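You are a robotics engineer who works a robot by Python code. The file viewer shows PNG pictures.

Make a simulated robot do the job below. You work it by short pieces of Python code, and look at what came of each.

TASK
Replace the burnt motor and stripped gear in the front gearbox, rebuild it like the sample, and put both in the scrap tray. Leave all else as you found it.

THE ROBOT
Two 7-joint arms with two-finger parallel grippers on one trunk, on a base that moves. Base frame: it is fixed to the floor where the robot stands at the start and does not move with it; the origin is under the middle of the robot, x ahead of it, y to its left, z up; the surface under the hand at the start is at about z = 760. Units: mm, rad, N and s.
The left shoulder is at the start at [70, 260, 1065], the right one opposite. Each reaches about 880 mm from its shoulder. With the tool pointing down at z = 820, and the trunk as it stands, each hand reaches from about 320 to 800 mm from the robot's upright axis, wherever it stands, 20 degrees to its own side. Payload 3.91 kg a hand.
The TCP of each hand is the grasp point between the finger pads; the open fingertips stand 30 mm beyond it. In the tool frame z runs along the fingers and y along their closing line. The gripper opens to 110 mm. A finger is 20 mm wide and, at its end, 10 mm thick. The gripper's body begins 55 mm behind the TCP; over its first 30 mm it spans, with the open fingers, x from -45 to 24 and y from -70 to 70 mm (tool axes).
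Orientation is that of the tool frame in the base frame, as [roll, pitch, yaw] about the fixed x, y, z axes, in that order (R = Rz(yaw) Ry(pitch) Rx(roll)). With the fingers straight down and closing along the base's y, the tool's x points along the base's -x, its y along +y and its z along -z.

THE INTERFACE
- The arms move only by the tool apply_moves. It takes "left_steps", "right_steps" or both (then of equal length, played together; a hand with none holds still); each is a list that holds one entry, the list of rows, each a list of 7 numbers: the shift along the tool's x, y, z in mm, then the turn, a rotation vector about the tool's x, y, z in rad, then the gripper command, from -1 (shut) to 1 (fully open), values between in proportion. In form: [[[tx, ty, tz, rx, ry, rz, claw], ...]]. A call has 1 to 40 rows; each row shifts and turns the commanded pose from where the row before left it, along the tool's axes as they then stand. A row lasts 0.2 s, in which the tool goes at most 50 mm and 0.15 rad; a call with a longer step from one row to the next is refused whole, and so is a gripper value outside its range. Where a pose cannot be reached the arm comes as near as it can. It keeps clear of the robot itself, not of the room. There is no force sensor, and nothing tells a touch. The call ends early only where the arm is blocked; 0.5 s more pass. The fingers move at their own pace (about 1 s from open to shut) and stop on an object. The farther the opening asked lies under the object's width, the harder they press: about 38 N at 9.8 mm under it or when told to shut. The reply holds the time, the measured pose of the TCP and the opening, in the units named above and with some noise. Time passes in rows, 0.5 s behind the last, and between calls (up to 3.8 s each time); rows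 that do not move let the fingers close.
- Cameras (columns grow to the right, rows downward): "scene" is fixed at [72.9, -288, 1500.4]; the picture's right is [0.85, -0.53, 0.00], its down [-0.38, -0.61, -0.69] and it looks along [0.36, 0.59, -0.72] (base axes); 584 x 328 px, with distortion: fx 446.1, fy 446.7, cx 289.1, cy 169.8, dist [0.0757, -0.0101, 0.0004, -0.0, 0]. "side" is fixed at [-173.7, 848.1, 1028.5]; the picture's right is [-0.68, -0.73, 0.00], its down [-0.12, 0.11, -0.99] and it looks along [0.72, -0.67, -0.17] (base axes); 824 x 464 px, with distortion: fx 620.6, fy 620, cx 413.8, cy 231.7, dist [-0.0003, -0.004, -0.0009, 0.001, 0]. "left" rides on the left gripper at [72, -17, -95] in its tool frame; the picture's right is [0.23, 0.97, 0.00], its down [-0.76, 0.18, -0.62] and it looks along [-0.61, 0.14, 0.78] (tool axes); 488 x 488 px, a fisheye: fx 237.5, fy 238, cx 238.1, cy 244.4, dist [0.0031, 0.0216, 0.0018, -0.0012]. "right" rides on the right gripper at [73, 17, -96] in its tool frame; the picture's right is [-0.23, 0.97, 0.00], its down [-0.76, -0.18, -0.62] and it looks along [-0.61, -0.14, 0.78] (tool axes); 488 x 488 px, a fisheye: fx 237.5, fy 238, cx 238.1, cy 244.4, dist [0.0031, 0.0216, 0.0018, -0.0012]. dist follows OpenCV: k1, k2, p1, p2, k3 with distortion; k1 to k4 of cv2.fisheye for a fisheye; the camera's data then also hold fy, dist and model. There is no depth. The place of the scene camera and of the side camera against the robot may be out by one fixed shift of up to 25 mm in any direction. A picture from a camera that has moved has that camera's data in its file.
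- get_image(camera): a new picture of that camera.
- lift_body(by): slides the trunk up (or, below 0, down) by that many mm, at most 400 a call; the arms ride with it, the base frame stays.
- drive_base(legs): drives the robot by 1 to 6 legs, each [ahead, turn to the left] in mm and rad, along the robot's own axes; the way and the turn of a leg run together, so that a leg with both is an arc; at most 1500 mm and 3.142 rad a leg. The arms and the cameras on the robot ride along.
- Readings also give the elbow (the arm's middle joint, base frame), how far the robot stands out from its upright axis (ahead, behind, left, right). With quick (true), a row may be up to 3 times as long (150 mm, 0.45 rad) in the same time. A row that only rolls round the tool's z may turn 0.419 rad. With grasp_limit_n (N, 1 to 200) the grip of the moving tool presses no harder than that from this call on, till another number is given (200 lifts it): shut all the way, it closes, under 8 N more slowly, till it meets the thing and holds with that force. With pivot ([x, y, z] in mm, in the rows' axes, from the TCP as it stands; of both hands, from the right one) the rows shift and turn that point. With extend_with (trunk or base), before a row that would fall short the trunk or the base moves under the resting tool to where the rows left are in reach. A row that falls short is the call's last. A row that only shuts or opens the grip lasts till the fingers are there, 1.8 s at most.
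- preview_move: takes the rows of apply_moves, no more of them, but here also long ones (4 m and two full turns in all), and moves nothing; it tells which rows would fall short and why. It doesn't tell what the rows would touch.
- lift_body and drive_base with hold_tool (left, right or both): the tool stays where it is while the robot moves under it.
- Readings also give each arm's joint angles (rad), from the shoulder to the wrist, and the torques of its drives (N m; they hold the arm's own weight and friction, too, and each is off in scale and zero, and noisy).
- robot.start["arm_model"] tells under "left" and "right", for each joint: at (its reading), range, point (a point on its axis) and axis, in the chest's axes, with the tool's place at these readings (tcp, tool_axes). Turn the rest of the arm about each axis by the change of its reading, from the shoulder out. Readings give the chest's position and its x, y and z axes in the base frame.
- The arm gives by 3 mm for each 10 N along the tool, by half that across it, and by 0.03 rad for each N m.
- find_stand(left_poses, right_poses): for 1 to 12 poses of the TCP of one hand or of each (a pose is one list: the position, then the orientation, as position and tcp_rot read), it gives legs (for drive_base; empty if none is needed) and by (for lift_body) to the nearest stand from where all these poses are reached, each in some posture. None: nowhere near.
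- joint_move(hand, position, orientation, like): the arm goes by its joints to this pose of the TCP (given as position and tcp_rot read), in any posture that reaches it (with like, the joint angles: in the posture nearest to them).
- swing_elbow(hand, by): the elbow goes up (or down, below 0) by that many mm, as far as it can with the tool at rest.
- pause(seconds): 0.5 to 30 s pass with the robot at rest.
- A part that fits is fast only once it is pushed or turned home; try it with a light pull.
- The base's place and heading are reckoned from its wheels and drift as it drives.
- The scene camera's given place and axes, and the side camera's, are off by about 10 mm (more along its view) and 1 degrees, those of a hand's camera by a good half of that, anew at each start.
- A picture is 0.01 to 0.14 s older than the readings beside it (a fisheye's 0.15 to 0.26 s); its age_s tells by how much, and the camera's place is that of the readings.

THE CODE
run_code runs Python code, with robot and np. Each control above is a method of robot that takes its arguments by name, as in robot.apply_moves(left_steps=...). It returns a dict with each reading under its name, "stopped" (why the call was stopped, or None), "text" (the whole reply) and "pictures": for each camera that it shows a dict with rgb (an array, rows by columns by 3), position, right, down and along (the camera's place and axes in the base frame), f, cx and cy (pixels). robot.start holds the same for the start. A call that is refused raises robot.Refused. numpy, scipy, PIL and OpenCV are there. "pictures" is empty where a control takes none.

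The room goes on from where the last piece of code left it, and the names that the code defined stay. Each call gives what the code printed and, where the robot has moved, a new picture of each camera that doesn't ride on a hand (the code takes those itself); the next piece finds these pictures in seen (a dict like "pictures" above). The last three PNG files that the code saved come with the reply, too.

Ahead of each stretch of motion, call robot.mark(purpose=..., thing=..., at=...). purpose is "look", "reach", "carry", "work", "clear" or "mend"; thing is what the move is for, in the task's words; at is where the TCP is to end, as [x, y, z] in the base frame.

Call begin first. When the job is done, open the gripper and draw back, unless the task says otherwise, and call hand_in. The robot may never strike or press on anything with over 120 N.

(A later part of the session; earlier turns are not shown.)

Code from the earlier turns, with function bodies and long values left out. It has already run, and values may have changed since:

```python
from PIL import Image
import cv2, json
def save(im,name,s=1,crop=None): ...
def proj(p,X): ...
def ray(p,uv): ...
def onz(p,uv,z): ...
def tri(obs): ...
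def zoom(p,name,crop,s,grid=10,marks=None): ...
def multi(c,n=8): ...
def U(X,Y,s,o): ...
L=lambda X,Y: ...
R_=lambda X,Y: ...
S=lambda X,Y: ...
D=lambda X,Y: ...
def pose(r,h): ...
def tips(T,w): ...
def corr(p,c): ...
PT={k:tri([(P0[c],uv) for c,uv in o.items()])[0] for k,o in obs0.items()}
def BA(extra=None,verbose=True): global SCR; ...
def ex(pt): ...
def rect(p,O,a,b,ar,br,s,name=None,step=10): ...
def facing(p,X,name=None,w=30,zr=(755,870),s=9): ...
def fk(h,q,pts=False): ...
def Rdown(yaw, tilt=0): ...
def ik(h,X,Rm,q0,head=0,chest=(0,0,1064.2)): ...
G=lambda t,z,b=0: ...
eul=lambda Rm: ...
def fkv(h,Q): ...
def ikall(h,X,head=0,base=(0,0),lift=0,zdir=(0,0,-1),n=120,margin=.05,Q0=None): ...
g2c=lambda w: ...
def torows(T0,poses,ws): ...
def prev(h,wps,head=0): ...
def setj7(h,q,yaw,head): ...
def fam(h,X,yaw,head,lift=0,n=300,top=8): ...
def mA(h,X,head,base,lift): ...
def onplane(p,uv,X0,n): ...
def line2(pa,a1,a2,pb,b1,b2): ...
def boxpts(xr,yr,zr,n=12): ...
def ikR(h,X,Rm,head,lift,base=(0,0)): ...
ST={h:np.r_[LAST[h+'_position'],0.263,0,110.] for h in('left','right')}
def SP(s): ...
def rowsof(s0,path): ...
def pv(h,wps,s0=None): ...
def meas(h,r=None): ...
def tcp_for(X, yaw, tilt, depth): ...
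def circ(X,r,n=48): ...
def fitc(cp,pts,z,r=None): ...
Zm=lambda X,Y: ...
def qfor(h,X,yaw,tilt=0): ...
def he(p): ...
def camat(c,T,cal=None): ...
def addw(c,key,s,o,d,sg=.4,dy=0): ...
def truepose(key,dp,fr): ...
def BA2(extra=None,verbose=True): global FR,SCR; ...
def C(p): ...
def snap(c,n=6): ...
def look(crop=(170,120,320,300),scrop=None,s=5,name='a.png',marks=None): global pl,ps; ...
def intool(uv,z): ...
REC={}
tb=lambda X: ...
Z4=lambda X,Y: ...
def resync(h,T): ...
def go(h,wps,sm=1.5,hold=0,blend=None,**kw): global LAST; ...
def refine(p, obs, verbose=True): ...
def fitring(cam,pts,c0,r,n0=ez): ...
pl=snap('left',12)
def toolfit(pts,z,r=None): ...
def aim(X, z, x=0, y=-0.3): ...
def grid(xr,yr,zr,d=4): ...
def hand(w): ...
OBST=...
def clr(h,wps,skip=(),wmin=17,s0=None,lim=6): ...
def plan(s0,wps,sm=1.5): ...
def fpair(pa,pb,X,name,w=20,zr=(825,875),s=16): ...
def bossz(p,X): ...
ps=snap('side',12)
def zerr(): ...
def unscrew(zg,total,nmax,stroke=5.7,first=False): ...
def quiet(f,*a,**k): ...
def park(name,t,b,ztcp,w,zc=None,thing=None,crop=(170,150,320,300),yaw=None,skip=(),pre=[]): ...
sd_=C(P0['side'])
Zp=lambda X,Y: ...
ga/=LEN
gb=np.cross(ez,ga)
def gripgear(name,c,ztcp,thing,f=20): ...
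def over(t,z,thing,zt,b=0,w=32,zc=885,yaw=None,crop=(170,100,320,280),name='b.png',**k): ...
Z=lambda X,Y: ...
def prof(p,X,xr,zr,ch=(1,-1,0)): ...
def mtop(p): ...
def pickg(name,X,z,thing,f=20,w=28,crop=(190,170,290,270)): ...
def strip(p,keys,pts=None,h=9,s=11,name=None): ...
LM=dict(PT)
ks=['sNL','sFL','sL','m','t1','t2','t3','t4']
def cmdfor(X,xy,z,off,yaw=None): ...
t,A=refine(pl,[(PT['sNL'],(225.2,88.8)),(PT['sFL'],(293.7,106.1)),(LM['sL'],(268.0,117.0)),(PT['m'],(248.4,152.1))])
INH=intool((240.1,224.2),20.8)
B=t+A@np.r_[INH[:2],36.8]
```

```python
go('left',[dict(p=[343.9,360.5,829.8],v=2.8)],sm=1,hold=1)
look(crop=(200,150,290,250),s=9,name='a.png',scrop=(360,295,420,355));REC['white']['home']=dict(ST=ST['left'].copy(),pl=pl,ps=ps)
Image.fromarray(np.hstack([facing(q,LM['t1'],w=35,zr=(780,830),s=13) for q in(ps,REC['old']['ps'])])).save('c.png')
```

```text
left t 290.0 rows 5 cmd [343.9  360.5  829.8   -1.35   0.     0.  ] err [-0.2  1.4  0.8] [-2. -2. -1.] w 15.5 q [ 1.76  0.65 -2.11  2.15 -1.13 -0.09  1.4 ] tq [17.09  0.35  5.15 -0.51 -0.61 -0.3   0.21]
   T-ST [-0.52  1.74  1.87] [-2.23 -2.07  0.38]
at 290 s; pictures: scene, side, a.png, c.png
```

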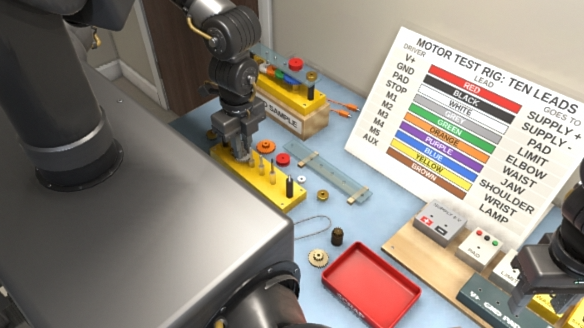

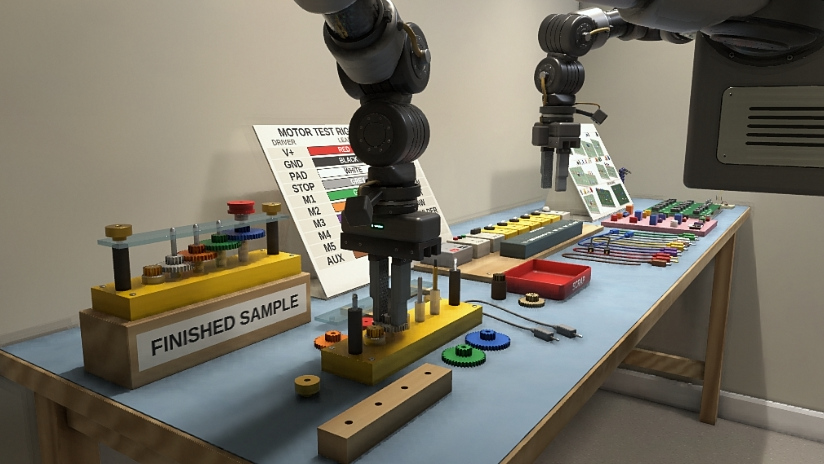

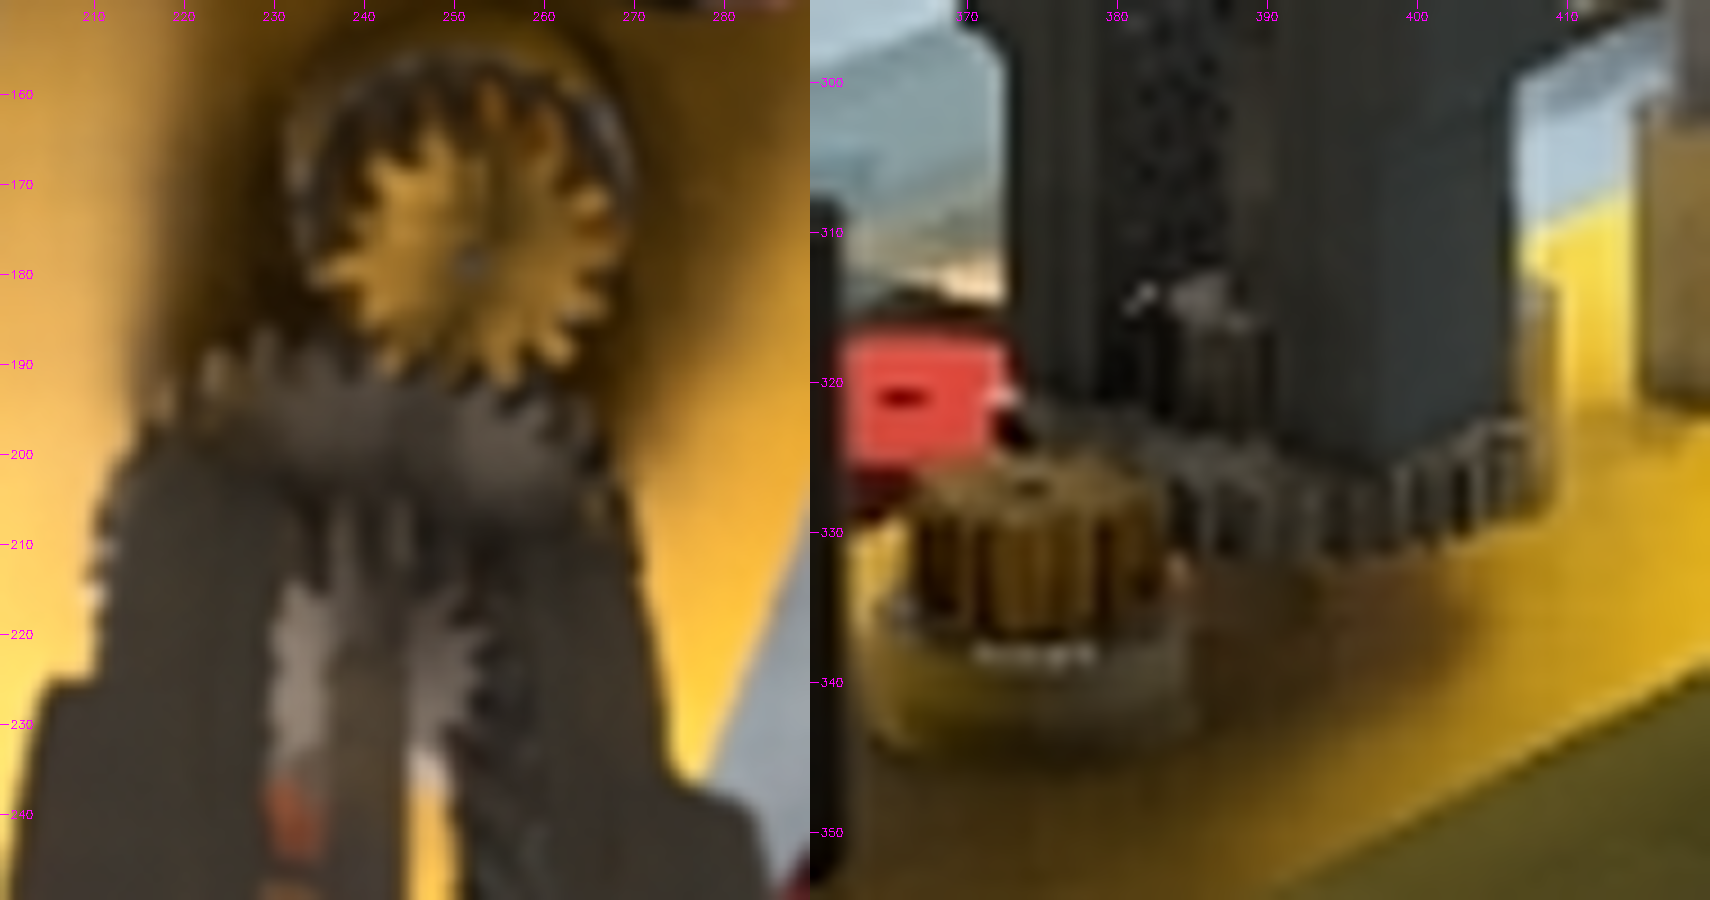

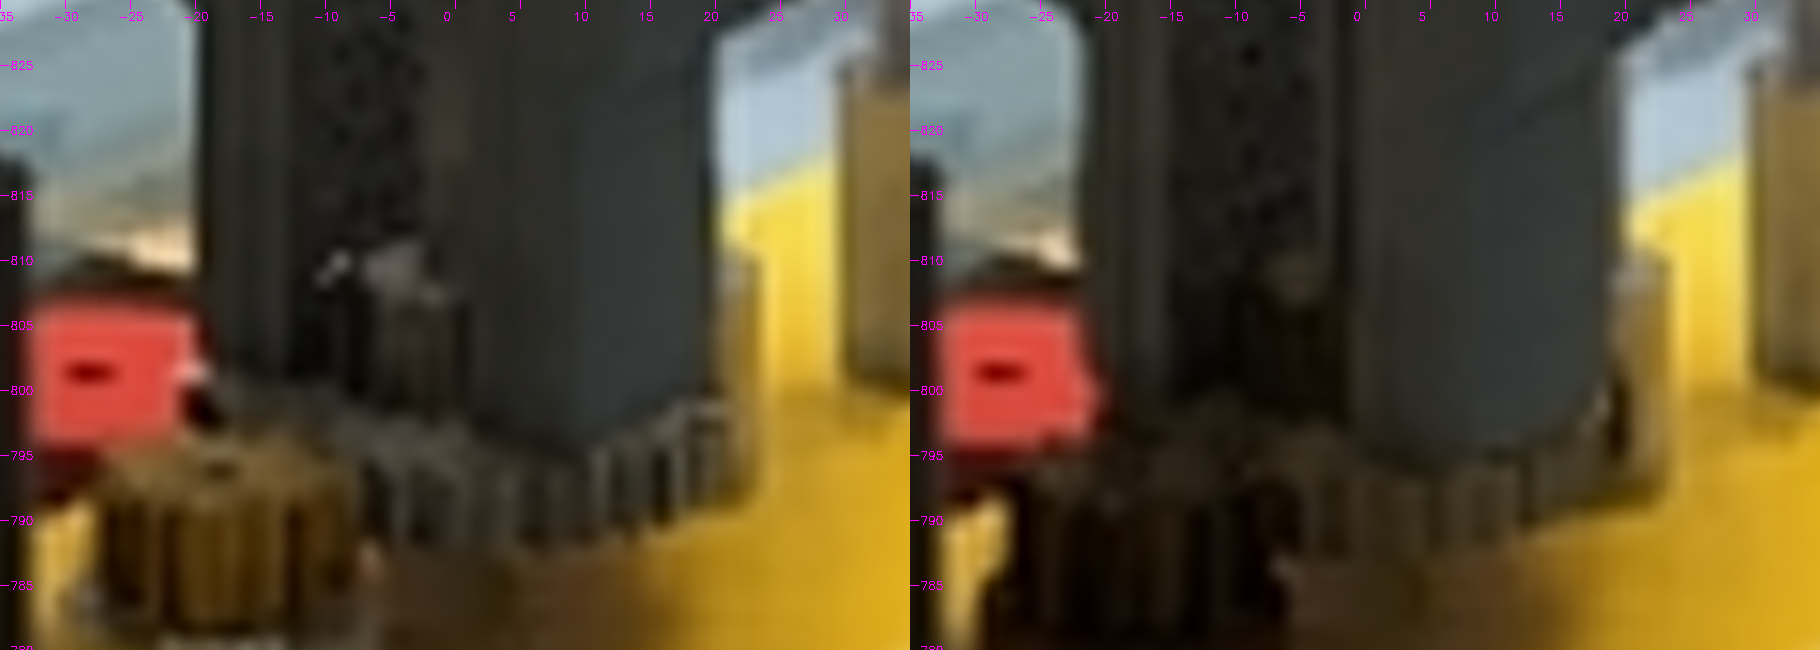

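```python
def polar(p,c,z,r,n=720,ch=(1,1,1)):
    th=np.arange(n)*2*np.pi/n
    X=np.r_[c[0],c[1],z]+r*(np.cos(th)[:,None]*ga+np.sin(th)[:,None]*gb)
    uv=proj(C(p),X).astype(np.float32)
    return th,cv2.remap(p['rgb'].astype(np.float32),uv[None,:,0].copy(),uv[None,:,1].copy(),cv2.INTER_CUBIC)[0]@np.array(ch,float)
def gam(im,g=.55): return (255*(im/255.)**g).astype(np.uint8)
out=[]
for q in(pl,REC['old']['pl']):
    for z in(799,801.8): out.append(gam(rect(q,G(48,z,0),ga,gb,(-25,15),(-22,22),11,None,5)))
Image.fromarray(np.hstack(out)).save('a.png')
```

```text
at 290 s; pictures: a.png
```

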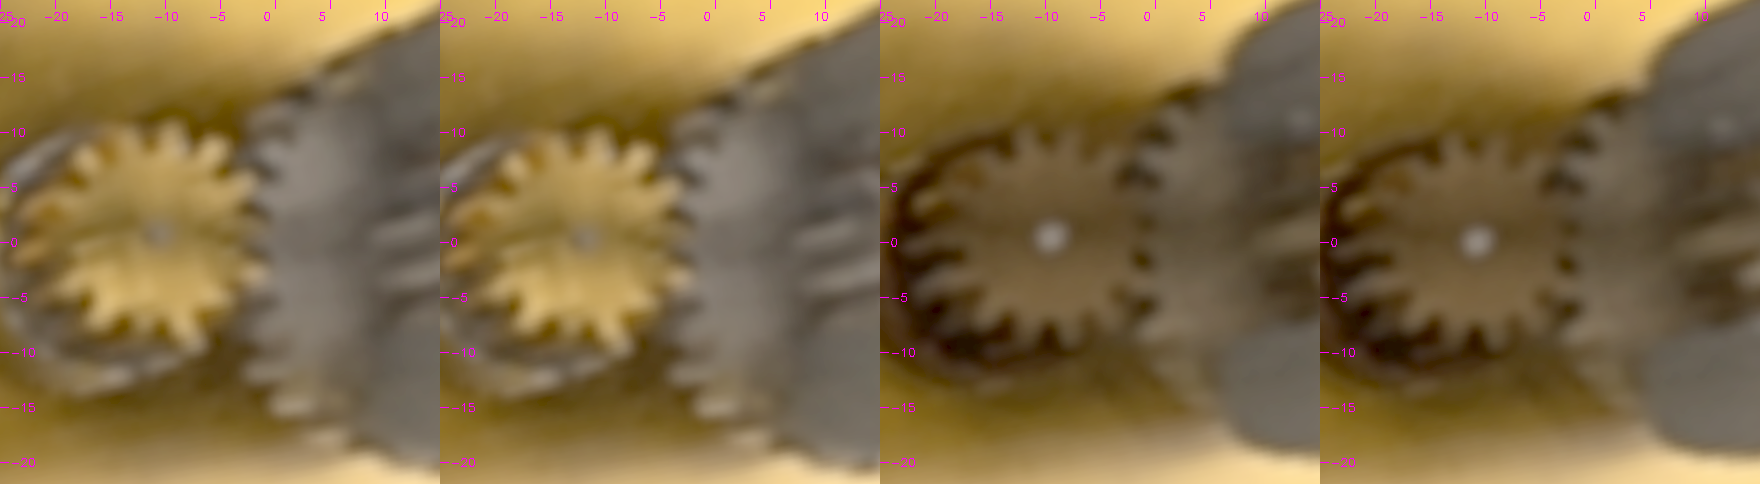

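```python
Image.fromarray(np.hstack([zoom(REC[k]['park']['pl'],None,(215,200,265,250),12,5) for k in('orange','green','blue')])).save('a.png')
for k in('orange','green','blue'): print(k,REC[k]['park']['ST'],REC[k]['park']['pl']['T'][0],REC[k]['ST'],REC[k]['pl']['T'][0])
```

```text
orange [417.73 390.41 799.    -1.35   0.    30.  ] [416.69 392.52 797.89] [350.45 332.02 839.49  -1.35   0.     0.  ] [349.9  334.38 838.52]
green [276.8  306.8  799.1   -1.35   0.    30.  ] [276.05 308.96 797.33] [357.99 298.89 848.81  -1.35   0.     0.  ] [356.01 301.61 846.3 ]
blue [290.6  244.17 798.1   -1.35   0.    30.  ] [289.7  245.13 795.52] [365.74 264.45 855.66  -1.35   0.     0.  ] [364.21 265.82 853.55]
at 290 s; pictures: a.png
```

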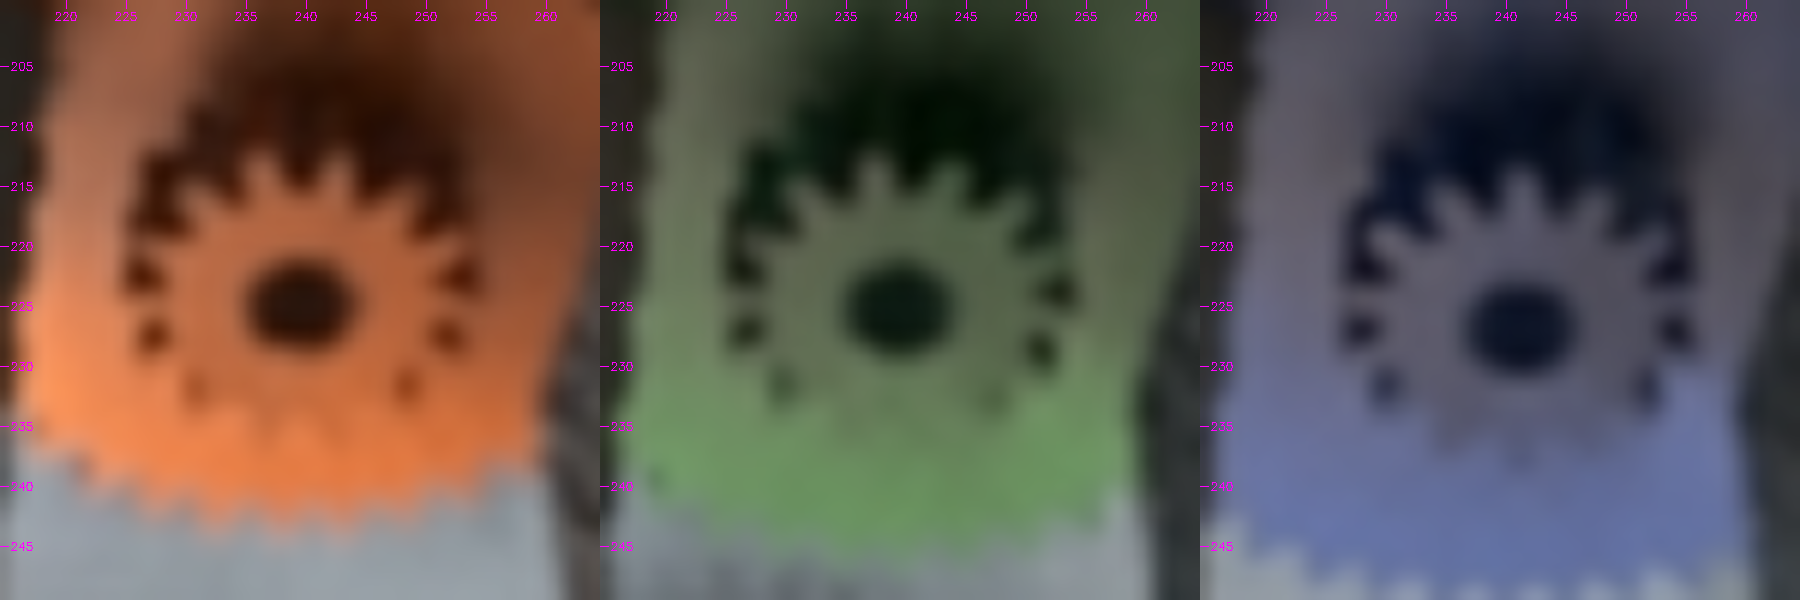

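```python
GP={k:onz(C(REC[k]['park']['pl']),np.array(u),776) for k,u in(('orange',(239.5,225.0)),('green',(239.3,225.2)),('blue',(241.2,226.9)))};print(GP)
def nextgear(name,zrel,zup,thing,prev,crop=(190,170,290,270),w=28,off=(-.6,1.8,-1.5)):
    robot.mark(purpose='clear',thing=prev,at=list(np.r_[ST['left'][:2],zup]))
    go('left',[dict(z=zrel,w=w,n=1)],sm=0)
    look(crop=(190,150,300,260),s=7,name='b.png')
    p=cmdfor(GP[name],(0,-.4),797.5,off)
    s=ST['left'][:3]
    W=[dict(d=(0,0,12),v=10),dict(z=zup,v=26),dict(p=np.r_[s[:2]*.35+p[:2]*.65,zup-6],v=30),dict(p=p+[0,0,35],v=28),dict(p=p+[0,0,8],v=16),dict(p=p,v=4.5)]
    near=clr('left',W,skip=(name+'p',));assert all(v>1.5 for v in near.values())
    robot.mark(purpose='reach',thing=thing,at=list(p))
    go('left',W,sm=1.3)
    go('left',[dict(w=0,n=1)],sm=0,grasp_limit_n=20)
    look(crop=crop,s=8,name='a.png');REC.setdefault(name,{})['pick']=dict(ST=ST['left'].copy(),pl=pl,ps=ps)
    OBST.pop(name+'p')
nextgear('orange',832.3,888,'orange gear','new gear')
OBST['white']=(64.6,0,21.3,793,799);OBST['whitep']=(64.6,0,9,799,809)
```

```text
{'orange': array([416.53, 391.5 , 776.  ]), 'green': array([275.63, 308.11, 776.  ]), 'blue': array([290.33, 244.83, 776.  ])}
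left t 290.7 rows 1 cmd [343.9  360.5  832.3   -1.35   0.    28.  ] err [-1.   2.  -0.1] [-3. -2.  2.] w 28.0 q [ 1.76  0.65 -2.11  2.15 -1.13 -0.09  1.4 ] tq [19.08 -1.02  6.39 -0.54 -0.29  0.08  0.2 ]
   T-ST [-1.36  1.9  -0.33] [-3.29 -2.47  2.39]
   near: {}
left t 293.6 rows 12 cmd [417.52 389.79 799.    -1.35   0.    28.  ] err [ 0.88  3.51 -1.4 ] [-1. -2.  2.] w 28.0 q [ 1.69  0.59 -2.13  1.79 -1.07 -0.01  1.13] tq [21.65  0.27  7.2  -1.19 -0.15  0.06  0.26]
left t 294.7 rows 1 cmd [417.52 389.79 799.    -1.35   0.     0.  ] err [-0.52  1.91 -0.4 ] [-1.  0.  2.] w 15.7 q [ 1.69  0.58 -2.13  1.79 -1.07 -0.    1.13] tq [20.91 -0.13  6.87 -1.33 -0.23 -0.04  0.18]
   T-ST [-0.56  2.56 -0.66] [-1.4   0.43  1.99]
at 295 s; pictures: scene, side, b.png, a.png
```

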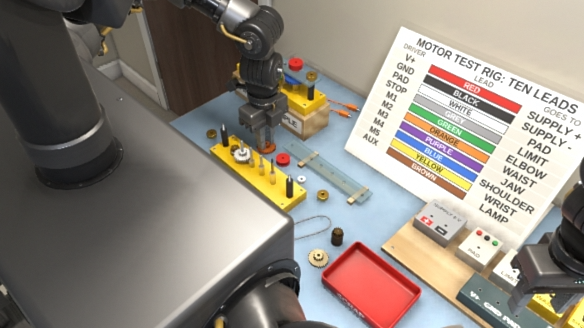

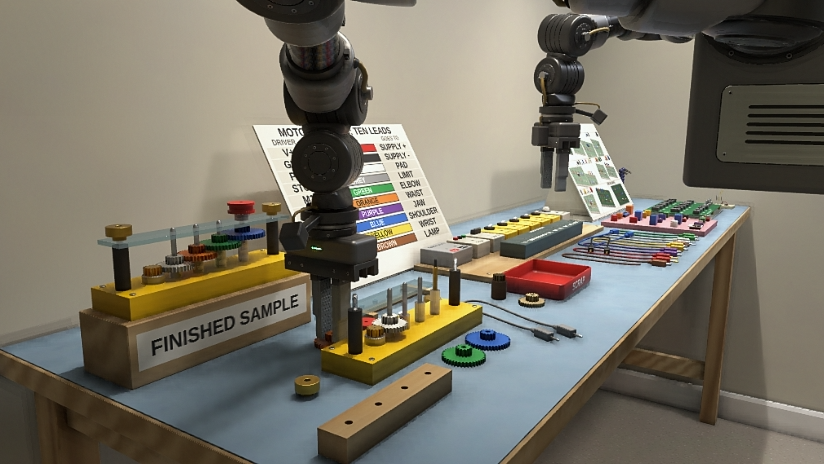

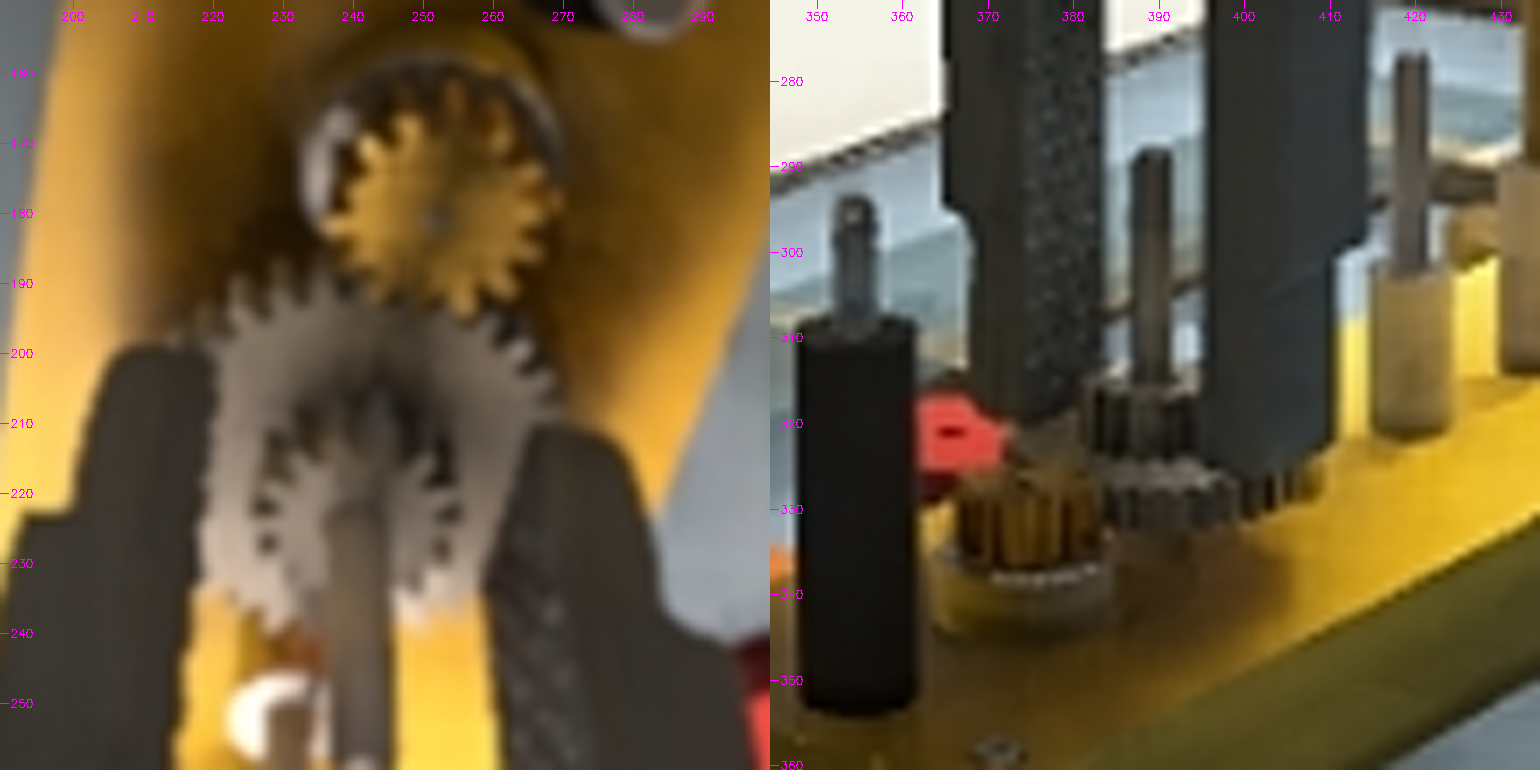

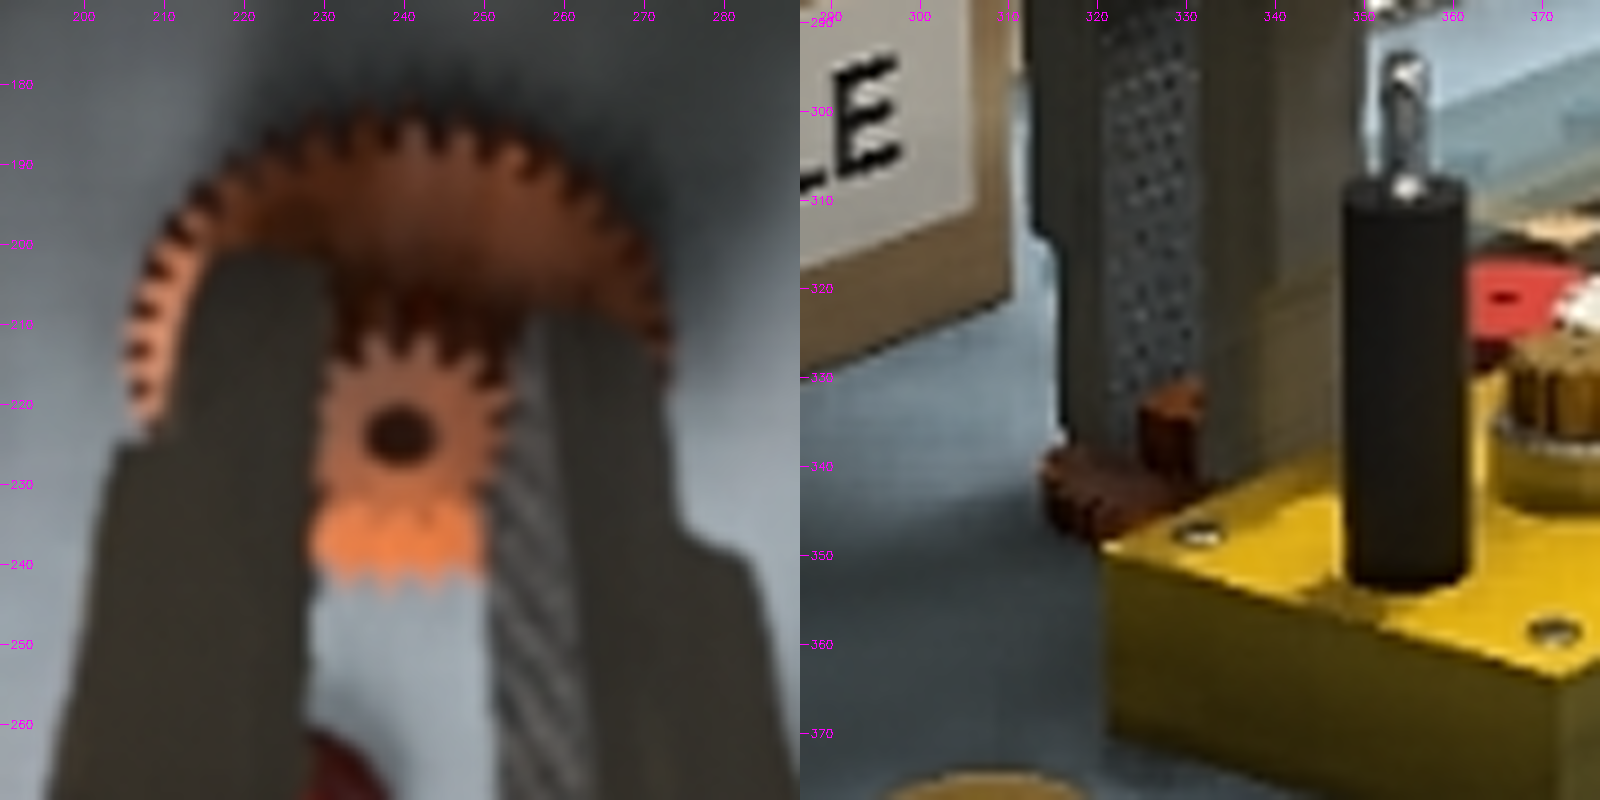

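```python
def ontip(name,key,uv,ztcp,thing,via,off=(-.3,2.0,-1.6),depth=4,bottom=760,height=16):
    global INH,DZ
    DZ=ztcp-bottom;INH=intool(uv,DZ-height);print('in hand',INH)
    p=cmdfor(LM[key],INH,LM[key][2]+DZ,off);print(p)
    W=via+[dict(p=p+[0,0,24],v=28),dict(p=p+[0,0,5],v=9),dict(p=p+[0,0,-depth],v=2.5)]
    near=clr('left',W);assert all(v>1.5 for v in near.values())
    robot.mark(purpose='carry',thing=thing,at=list(p))
    go('left',W,sm=1.3,hold=1)
    check(key)
def check(key,w=35):
    look(crop=(190,150,300,270),s=7,name='a.png')
    strip(pl,ks,LM,name='b.png')
    facing(ps,LM[key],'c.png',w=w,zr=(LM[key][2]-17,LM[key][2]+33),s=15)
LM['t2']=np.array([350.1,332.85,841.7])
ontip('orange','t2',(239.5,224.0),798.1,'orange gear',[dict(d=(0,0,20),v=12),dict(p=G(54,870,74),v=30),dict(p=G(70,902,45),v=28)])
```

```text
in hand [-0.29 -0.55 22.1 ]
[350.88 331.25 881.4 ]
   near: {}
left t 297.8 rows 15 cmd [350.88 331.25 877.4   -1.35   0.     0.  ] err [-1.08  1.95 -0.3 ] [-1. -2.  2.] w 15.7 q [ 1.84  0.58 -2.04  2.2  -1.18  0.    1.52] tq [18.82 -0.14  6.34 -0.83 -0.08 -0.11  0.18]
   T-ST [-1.32  1.65 -0.96] [-2.11 -0.29  1.69]
at 298 s; pictures: scene, side, a.png, b.png, c.png
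```

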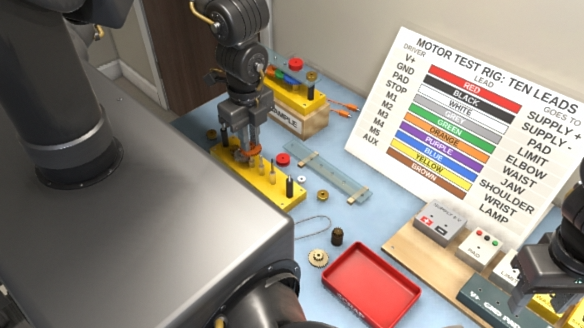

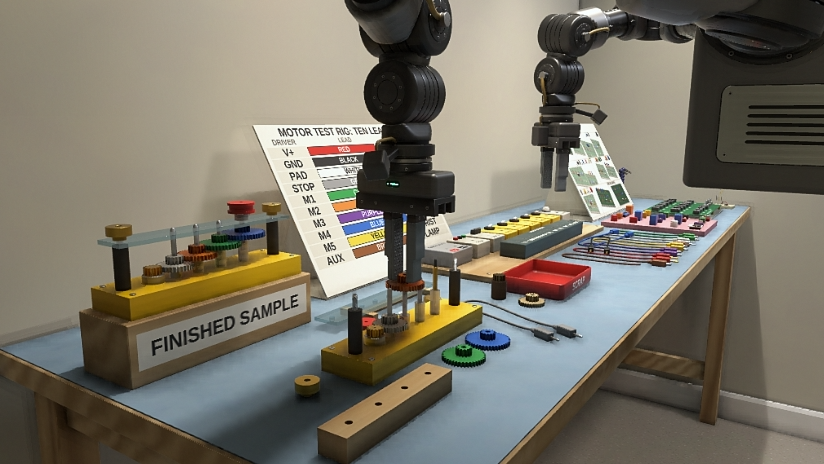

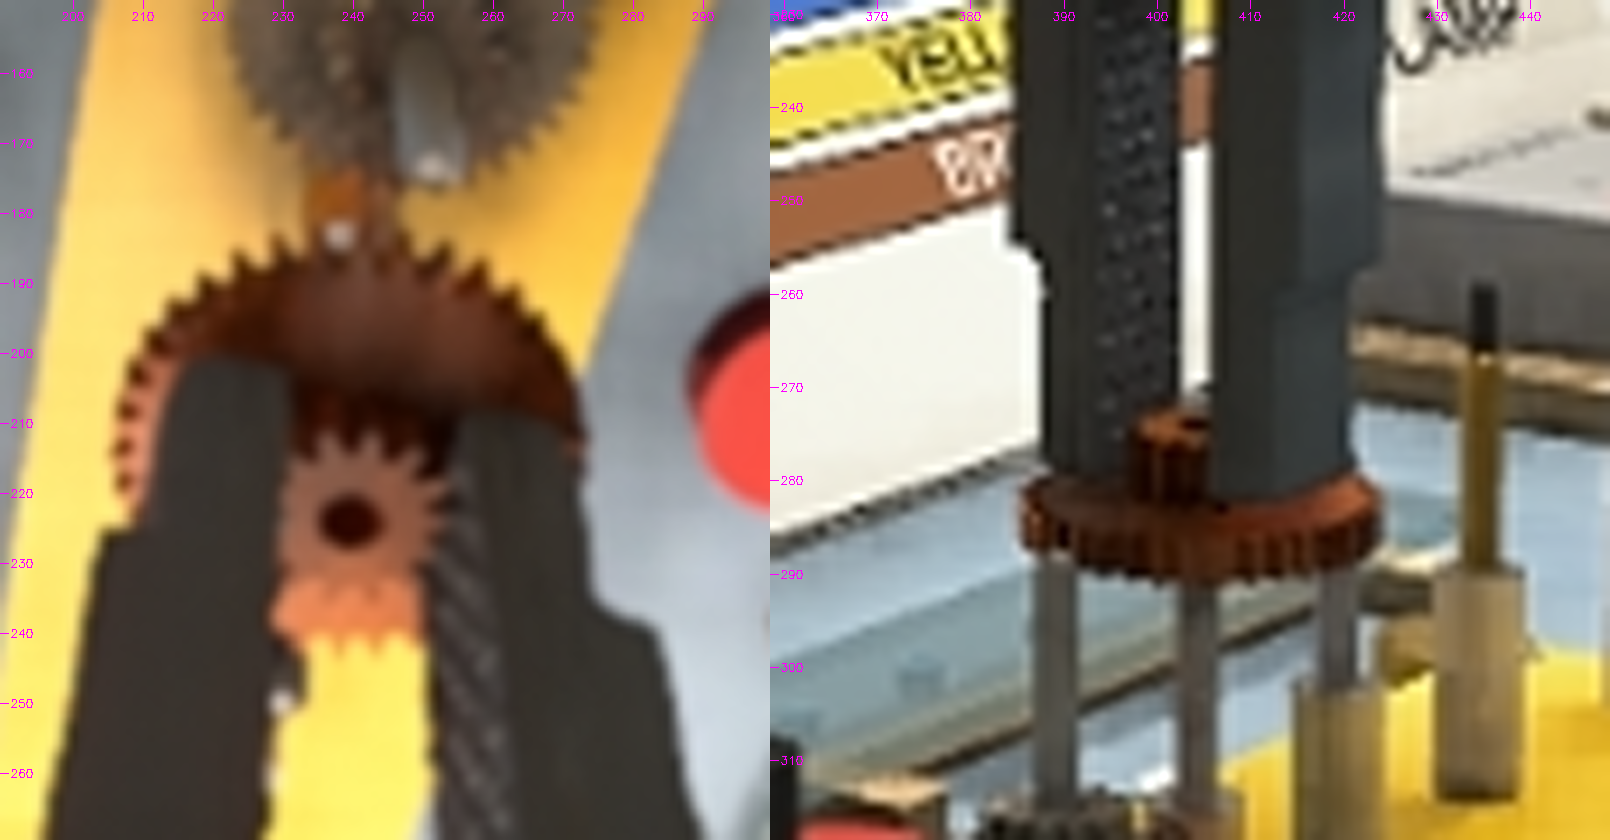

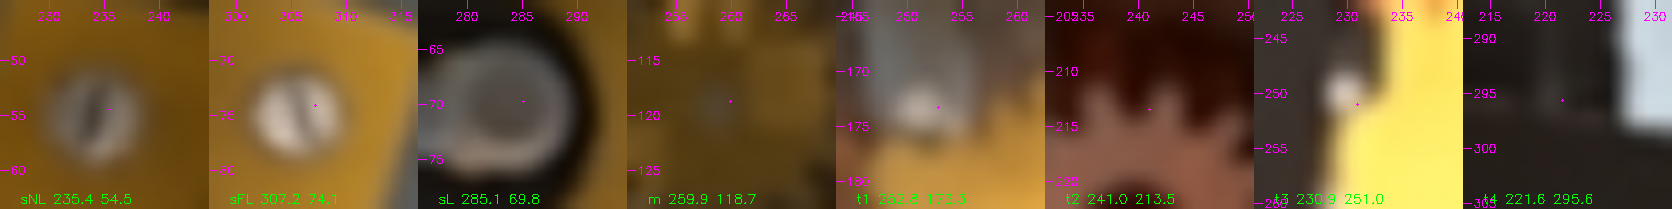

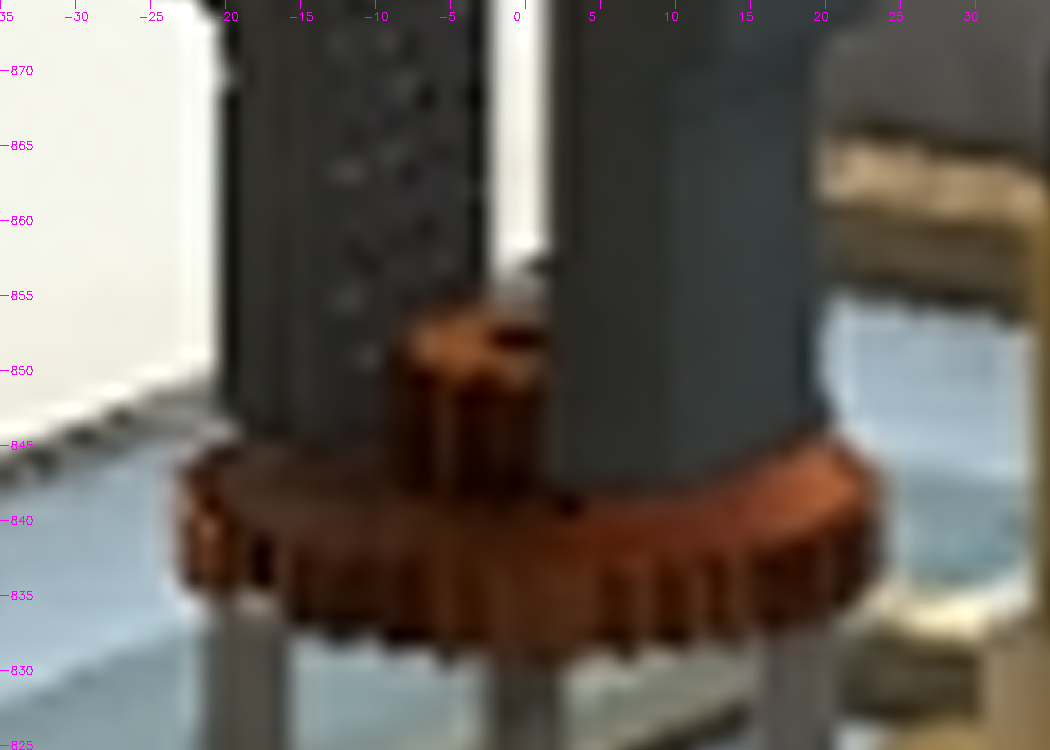

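```python
t,A=refine(pl,[(PT['sNL'],(234.1,55.1)),(PT['sFL'],(305.6,74.7)),(LM['sL'],(283.4,69.9)),(PT['m'],(258.6,119.2)),(LM['t1'],(251.3,173.3))])
r=tri([(C(pl),np.array([229.7,249.8])),(sd_,np.array([419.5,277.0]))]);print(r,tb(r[0]));print(tb(onz(C(pl),np.array([229.7,249.8]),841.7)))
def phase(p,c,z,r,N,a0,span=1.2,ch=(1,1,1)):
    th,v=polar(p,c,z,r,1440,ch);d=(th-a0+np.pi)%(2*np.pi)-np.pi;m=np.abs(d)<span;d=d[m];v=v[m]
    Ns=np.atleast_1d(N);best=None
    for n in Ns:
        M=np.c_[np.cos(n*d),np.sin(n*d),np.ones_like(d),d,d*d,d**3];x=np.linalg.lstsq(M,v,rcond=None)[0];amp=np.hypot(x[0],x[1])
        if best is None or amp>best[1]: best=(n,amp,np.arctan2(x[1],x[0])/(2*np.pi))
    return best   # phase: where the nearest bright maximum lies, in pitches, counter-clockwise from a0
B=t+A@np.r_[INH[:2],32];print(tb(B))
print('orange wheel',phase(pl,B,B[2],23,np.arange(30,46),np.pi,.9,ch=(0,-1,0)))
q=REC['white']['home']['pl'];tw,Aw=q['T'];Bw=tw+Aw@intool((240.1,224.2),21)
print('white pinion near side',phase(q,Bw,Bw[2],7.6,np.arange(10,16),np.pi,.9))
Image.fromarray(np.hstack([gam(rect(pl,G(64.6,809,0),ga,gb,(-14,14),(-14,14),22,None,5)),gam(rect(q,Bw,ga,gb,(-14,14),(-14,14),22,None,5)),gam(rect(pl,B-ga*14,ga,gb,(-14,14),(-14,14),22,None,5))])).save('a.png')
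```

```text
refine [ 0.68  0.61  0.28  0.92 -0.14  0.02] res [ 0.08 -0.15  0.3  -0.33 -0.21  0.26  0.03 -0.16  0.03  0.2 ] true-ST [-0.64  2.26 -0.68]
(array([357.8 , 299.8 , 841.21]), [array([ 0.2, -0.2]), array([ 0.2, -0.1])]) [128.93   0.1  841.21]
[128.7   -0.11 841.7 ]
[ 94.71  -0.4  844.72]
orange wheel (np.int64(39), np.float64(29.891492534746764), np.float64(0.12236215103343344))
white pinion near side (np.int64(14), np.float64(34.06371448566066), np.float64(-0.11054422450996101))
at 298 s; pictures: a.png
```

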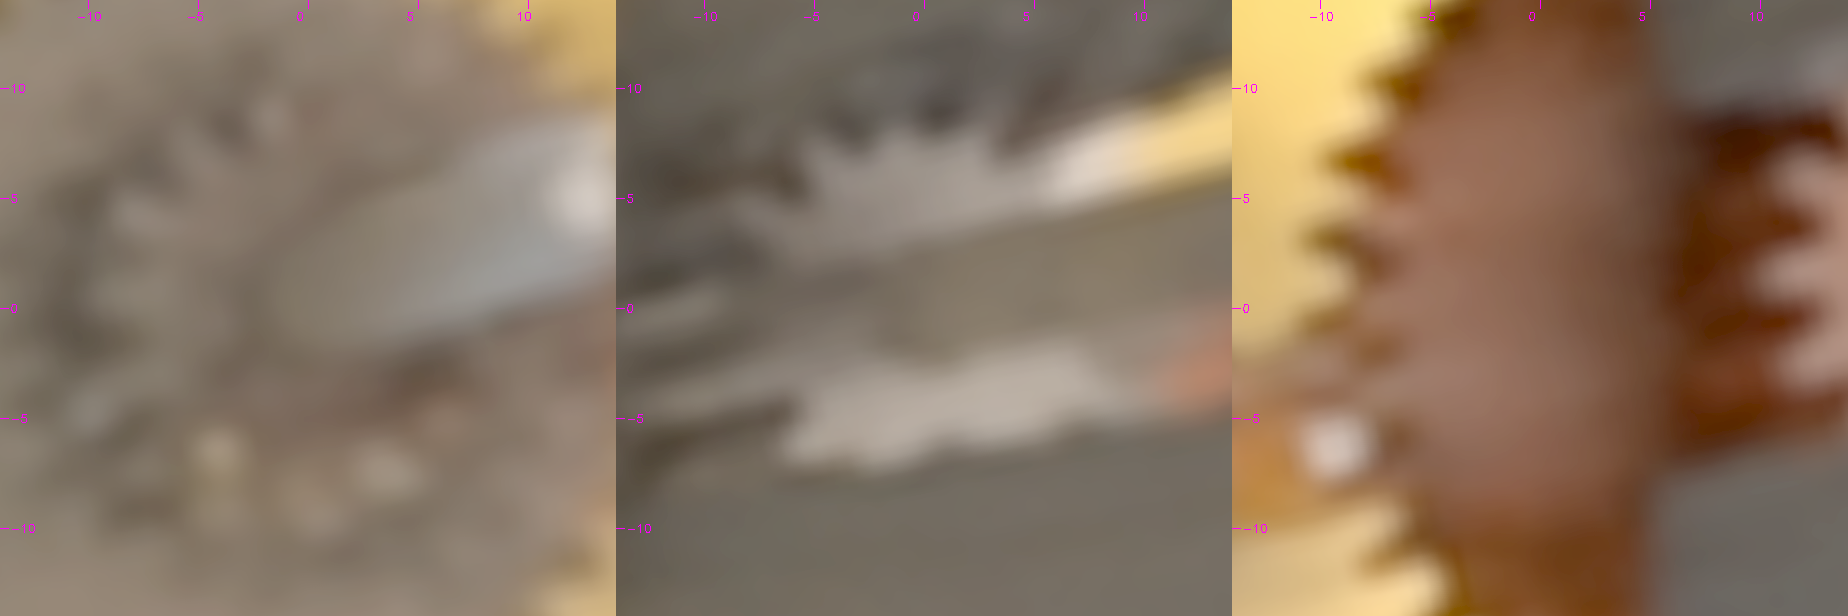

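```python
LM['t3']=np.array([357.7,299.9,841.6])
def slide(name,key,zmesh,zhome,ref,xy=None):
    xy=ST['left'][:2] if xy is None else np.array(xy)
    robot.mark(purpose='work',thing=name+' gear',at=[xy[0],xy[1],zhome])
    go('left',[dict(p=np.r_[xy,zmesh+3],v=7),dict(z=zmesh-4,v=3)],sm=1)
    e=zerr();print('mesh',e)
    if e<0.6: go('left',[dict(z=zhome-2.2,v=3)],sm=.8,hold=1)
    look(crop=(200,150,290,250),s=9,name='a.png');REC[name]['home']=dict(ST=ST['left'].copy(),pl=pl,ps=ps)
    z0=ST['left'][2]-45
    Image.fromarray(np.hstack([facing(q,LM[key],w=35,zr=(z0-5,z0+40),s=13) for q in(ps,REC[ref]['ps'])])).save('c.png')
slide('orange','t2',849,841.3,'orange',xy=(350.95,331.0))
```

```text
left t 299.6 rows 7 cmd [350.95 331.   845.    -1.35   0.     0.  ] err [ 0.05  2.2  -1.4 ] [-1.  0.  2.] w 15.7 q [ 1.78  0.57 -2.08  2.16 -1.14 -0.07  1.49] tq [19.   -0.72  6.31 -0.78 -0.03 -0.16  0.15]
mesh -1.1237380034499438
left t 300.5 rows 4 cmd [350.95 331.   839.1   -1.35   0.     0.  ] err [-0.05  2.7   2.2 ] [-1. -2.  2.] w 15.7 q [ 1.77  0.57 -2.09  2.16 -1.14 -0.07  1.49] tq [17.08  0.05  5.76 -1.18  0.09 -0.18  0.2 ]
   T-ST [-0.21  2.66  1.67] [-1.58 -0.93  1.96]
at 301 s; pictures: scene, side, a.png, c.png
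```

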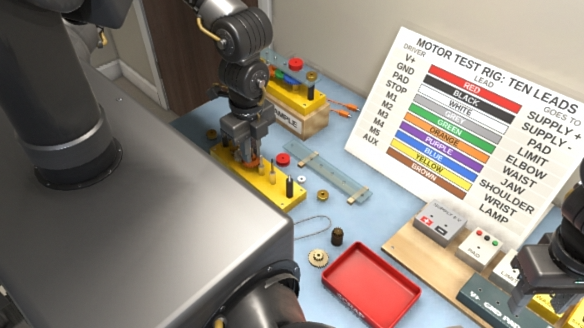

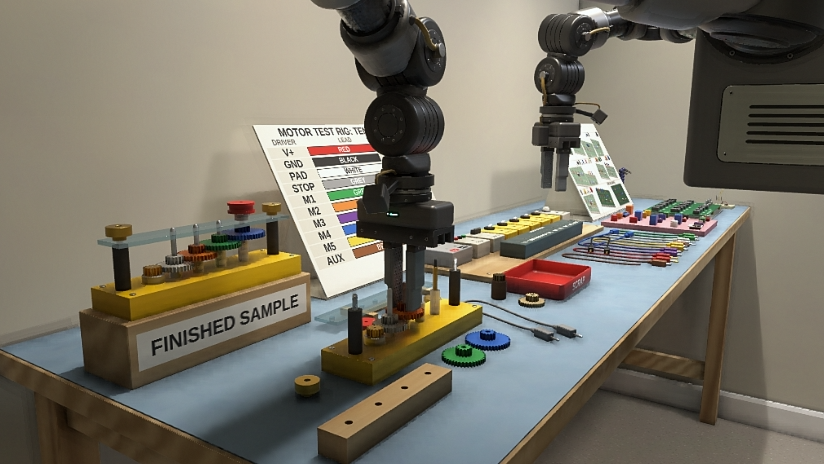

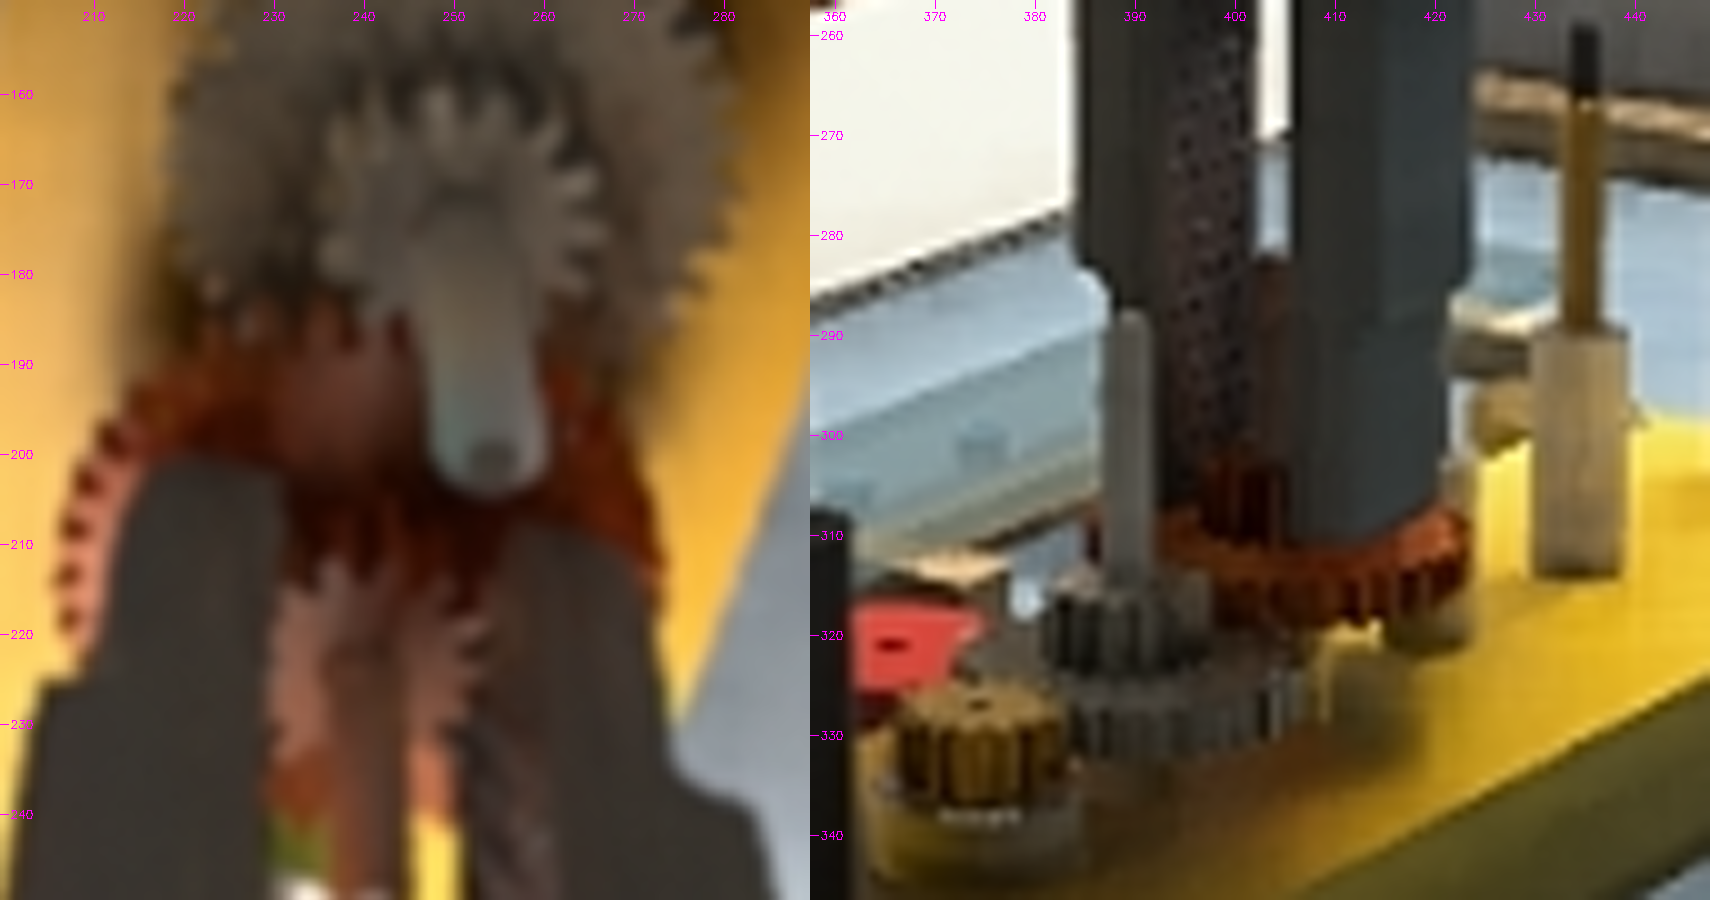

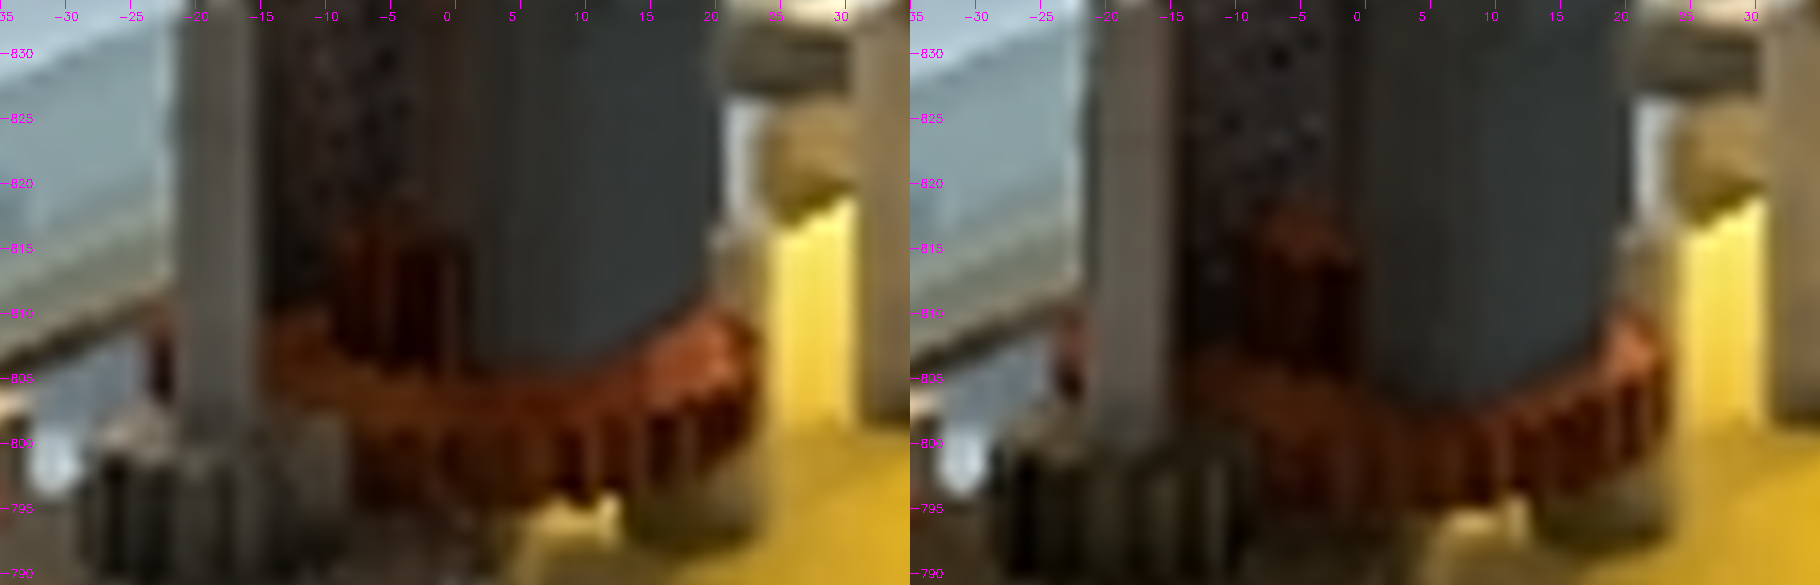

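```python
nextgear('green',842.3,888,'green gear','orange gear',off=(-.7,1.9,-1.7))
OBST['orange']=(95,0,24,801,807);OBST['orangepin']=(95,0,9,807,817)
```

```text
left t 301.2 rows 1 cmd [350.95 331.   842.3   -1.35   0.    28.  ] err [ 0.15  0.8  -0.6 ] [-1.  0.  2.] w 27.9 q [ 1.77  0.57 -2.08  2.16 -1.14 -0.07  1.49] tq [18.91 -0.11  6.35 -0.53 -0.16 -0.09  0.15]
   T-ST [-0.2   1.73 -0.48] [-2.02  0.84  1.64]
   near: {'t2': 6.0}
left t 303.8 rows 11 cmd [276.72 306.3  799.2   -1.35   0.    28.  ] err [ 0.08  2.5  -2.2 ] [-1.  0.  2.] w 27.9 q [ 1.63  0.54 -2.12  2.36 -1.15 -0.32  1.7 ] tq [17.56  0.29  5.27  1.2  -0.11 -0.14  0.19]
left t 305.0 rows 1 cmd [276.72 306.3  799.2   -1.35   0.     0.  ] err [ 0.88  1.2  -2.3 ] [-1.  0.  2.] w 15.7 q [ 1.63  0.54 -2.12  2.36 -1.15 -0.32  1.7 ] tq [17.92  0.27  5.41  1.36 -0.13 -0.06  0.23]
   T-ST [ 0.37  2.21 -1.47] [-1.16  0.12  1.25]
at 305 s; pictures: scene, side, b.png, a.png
```

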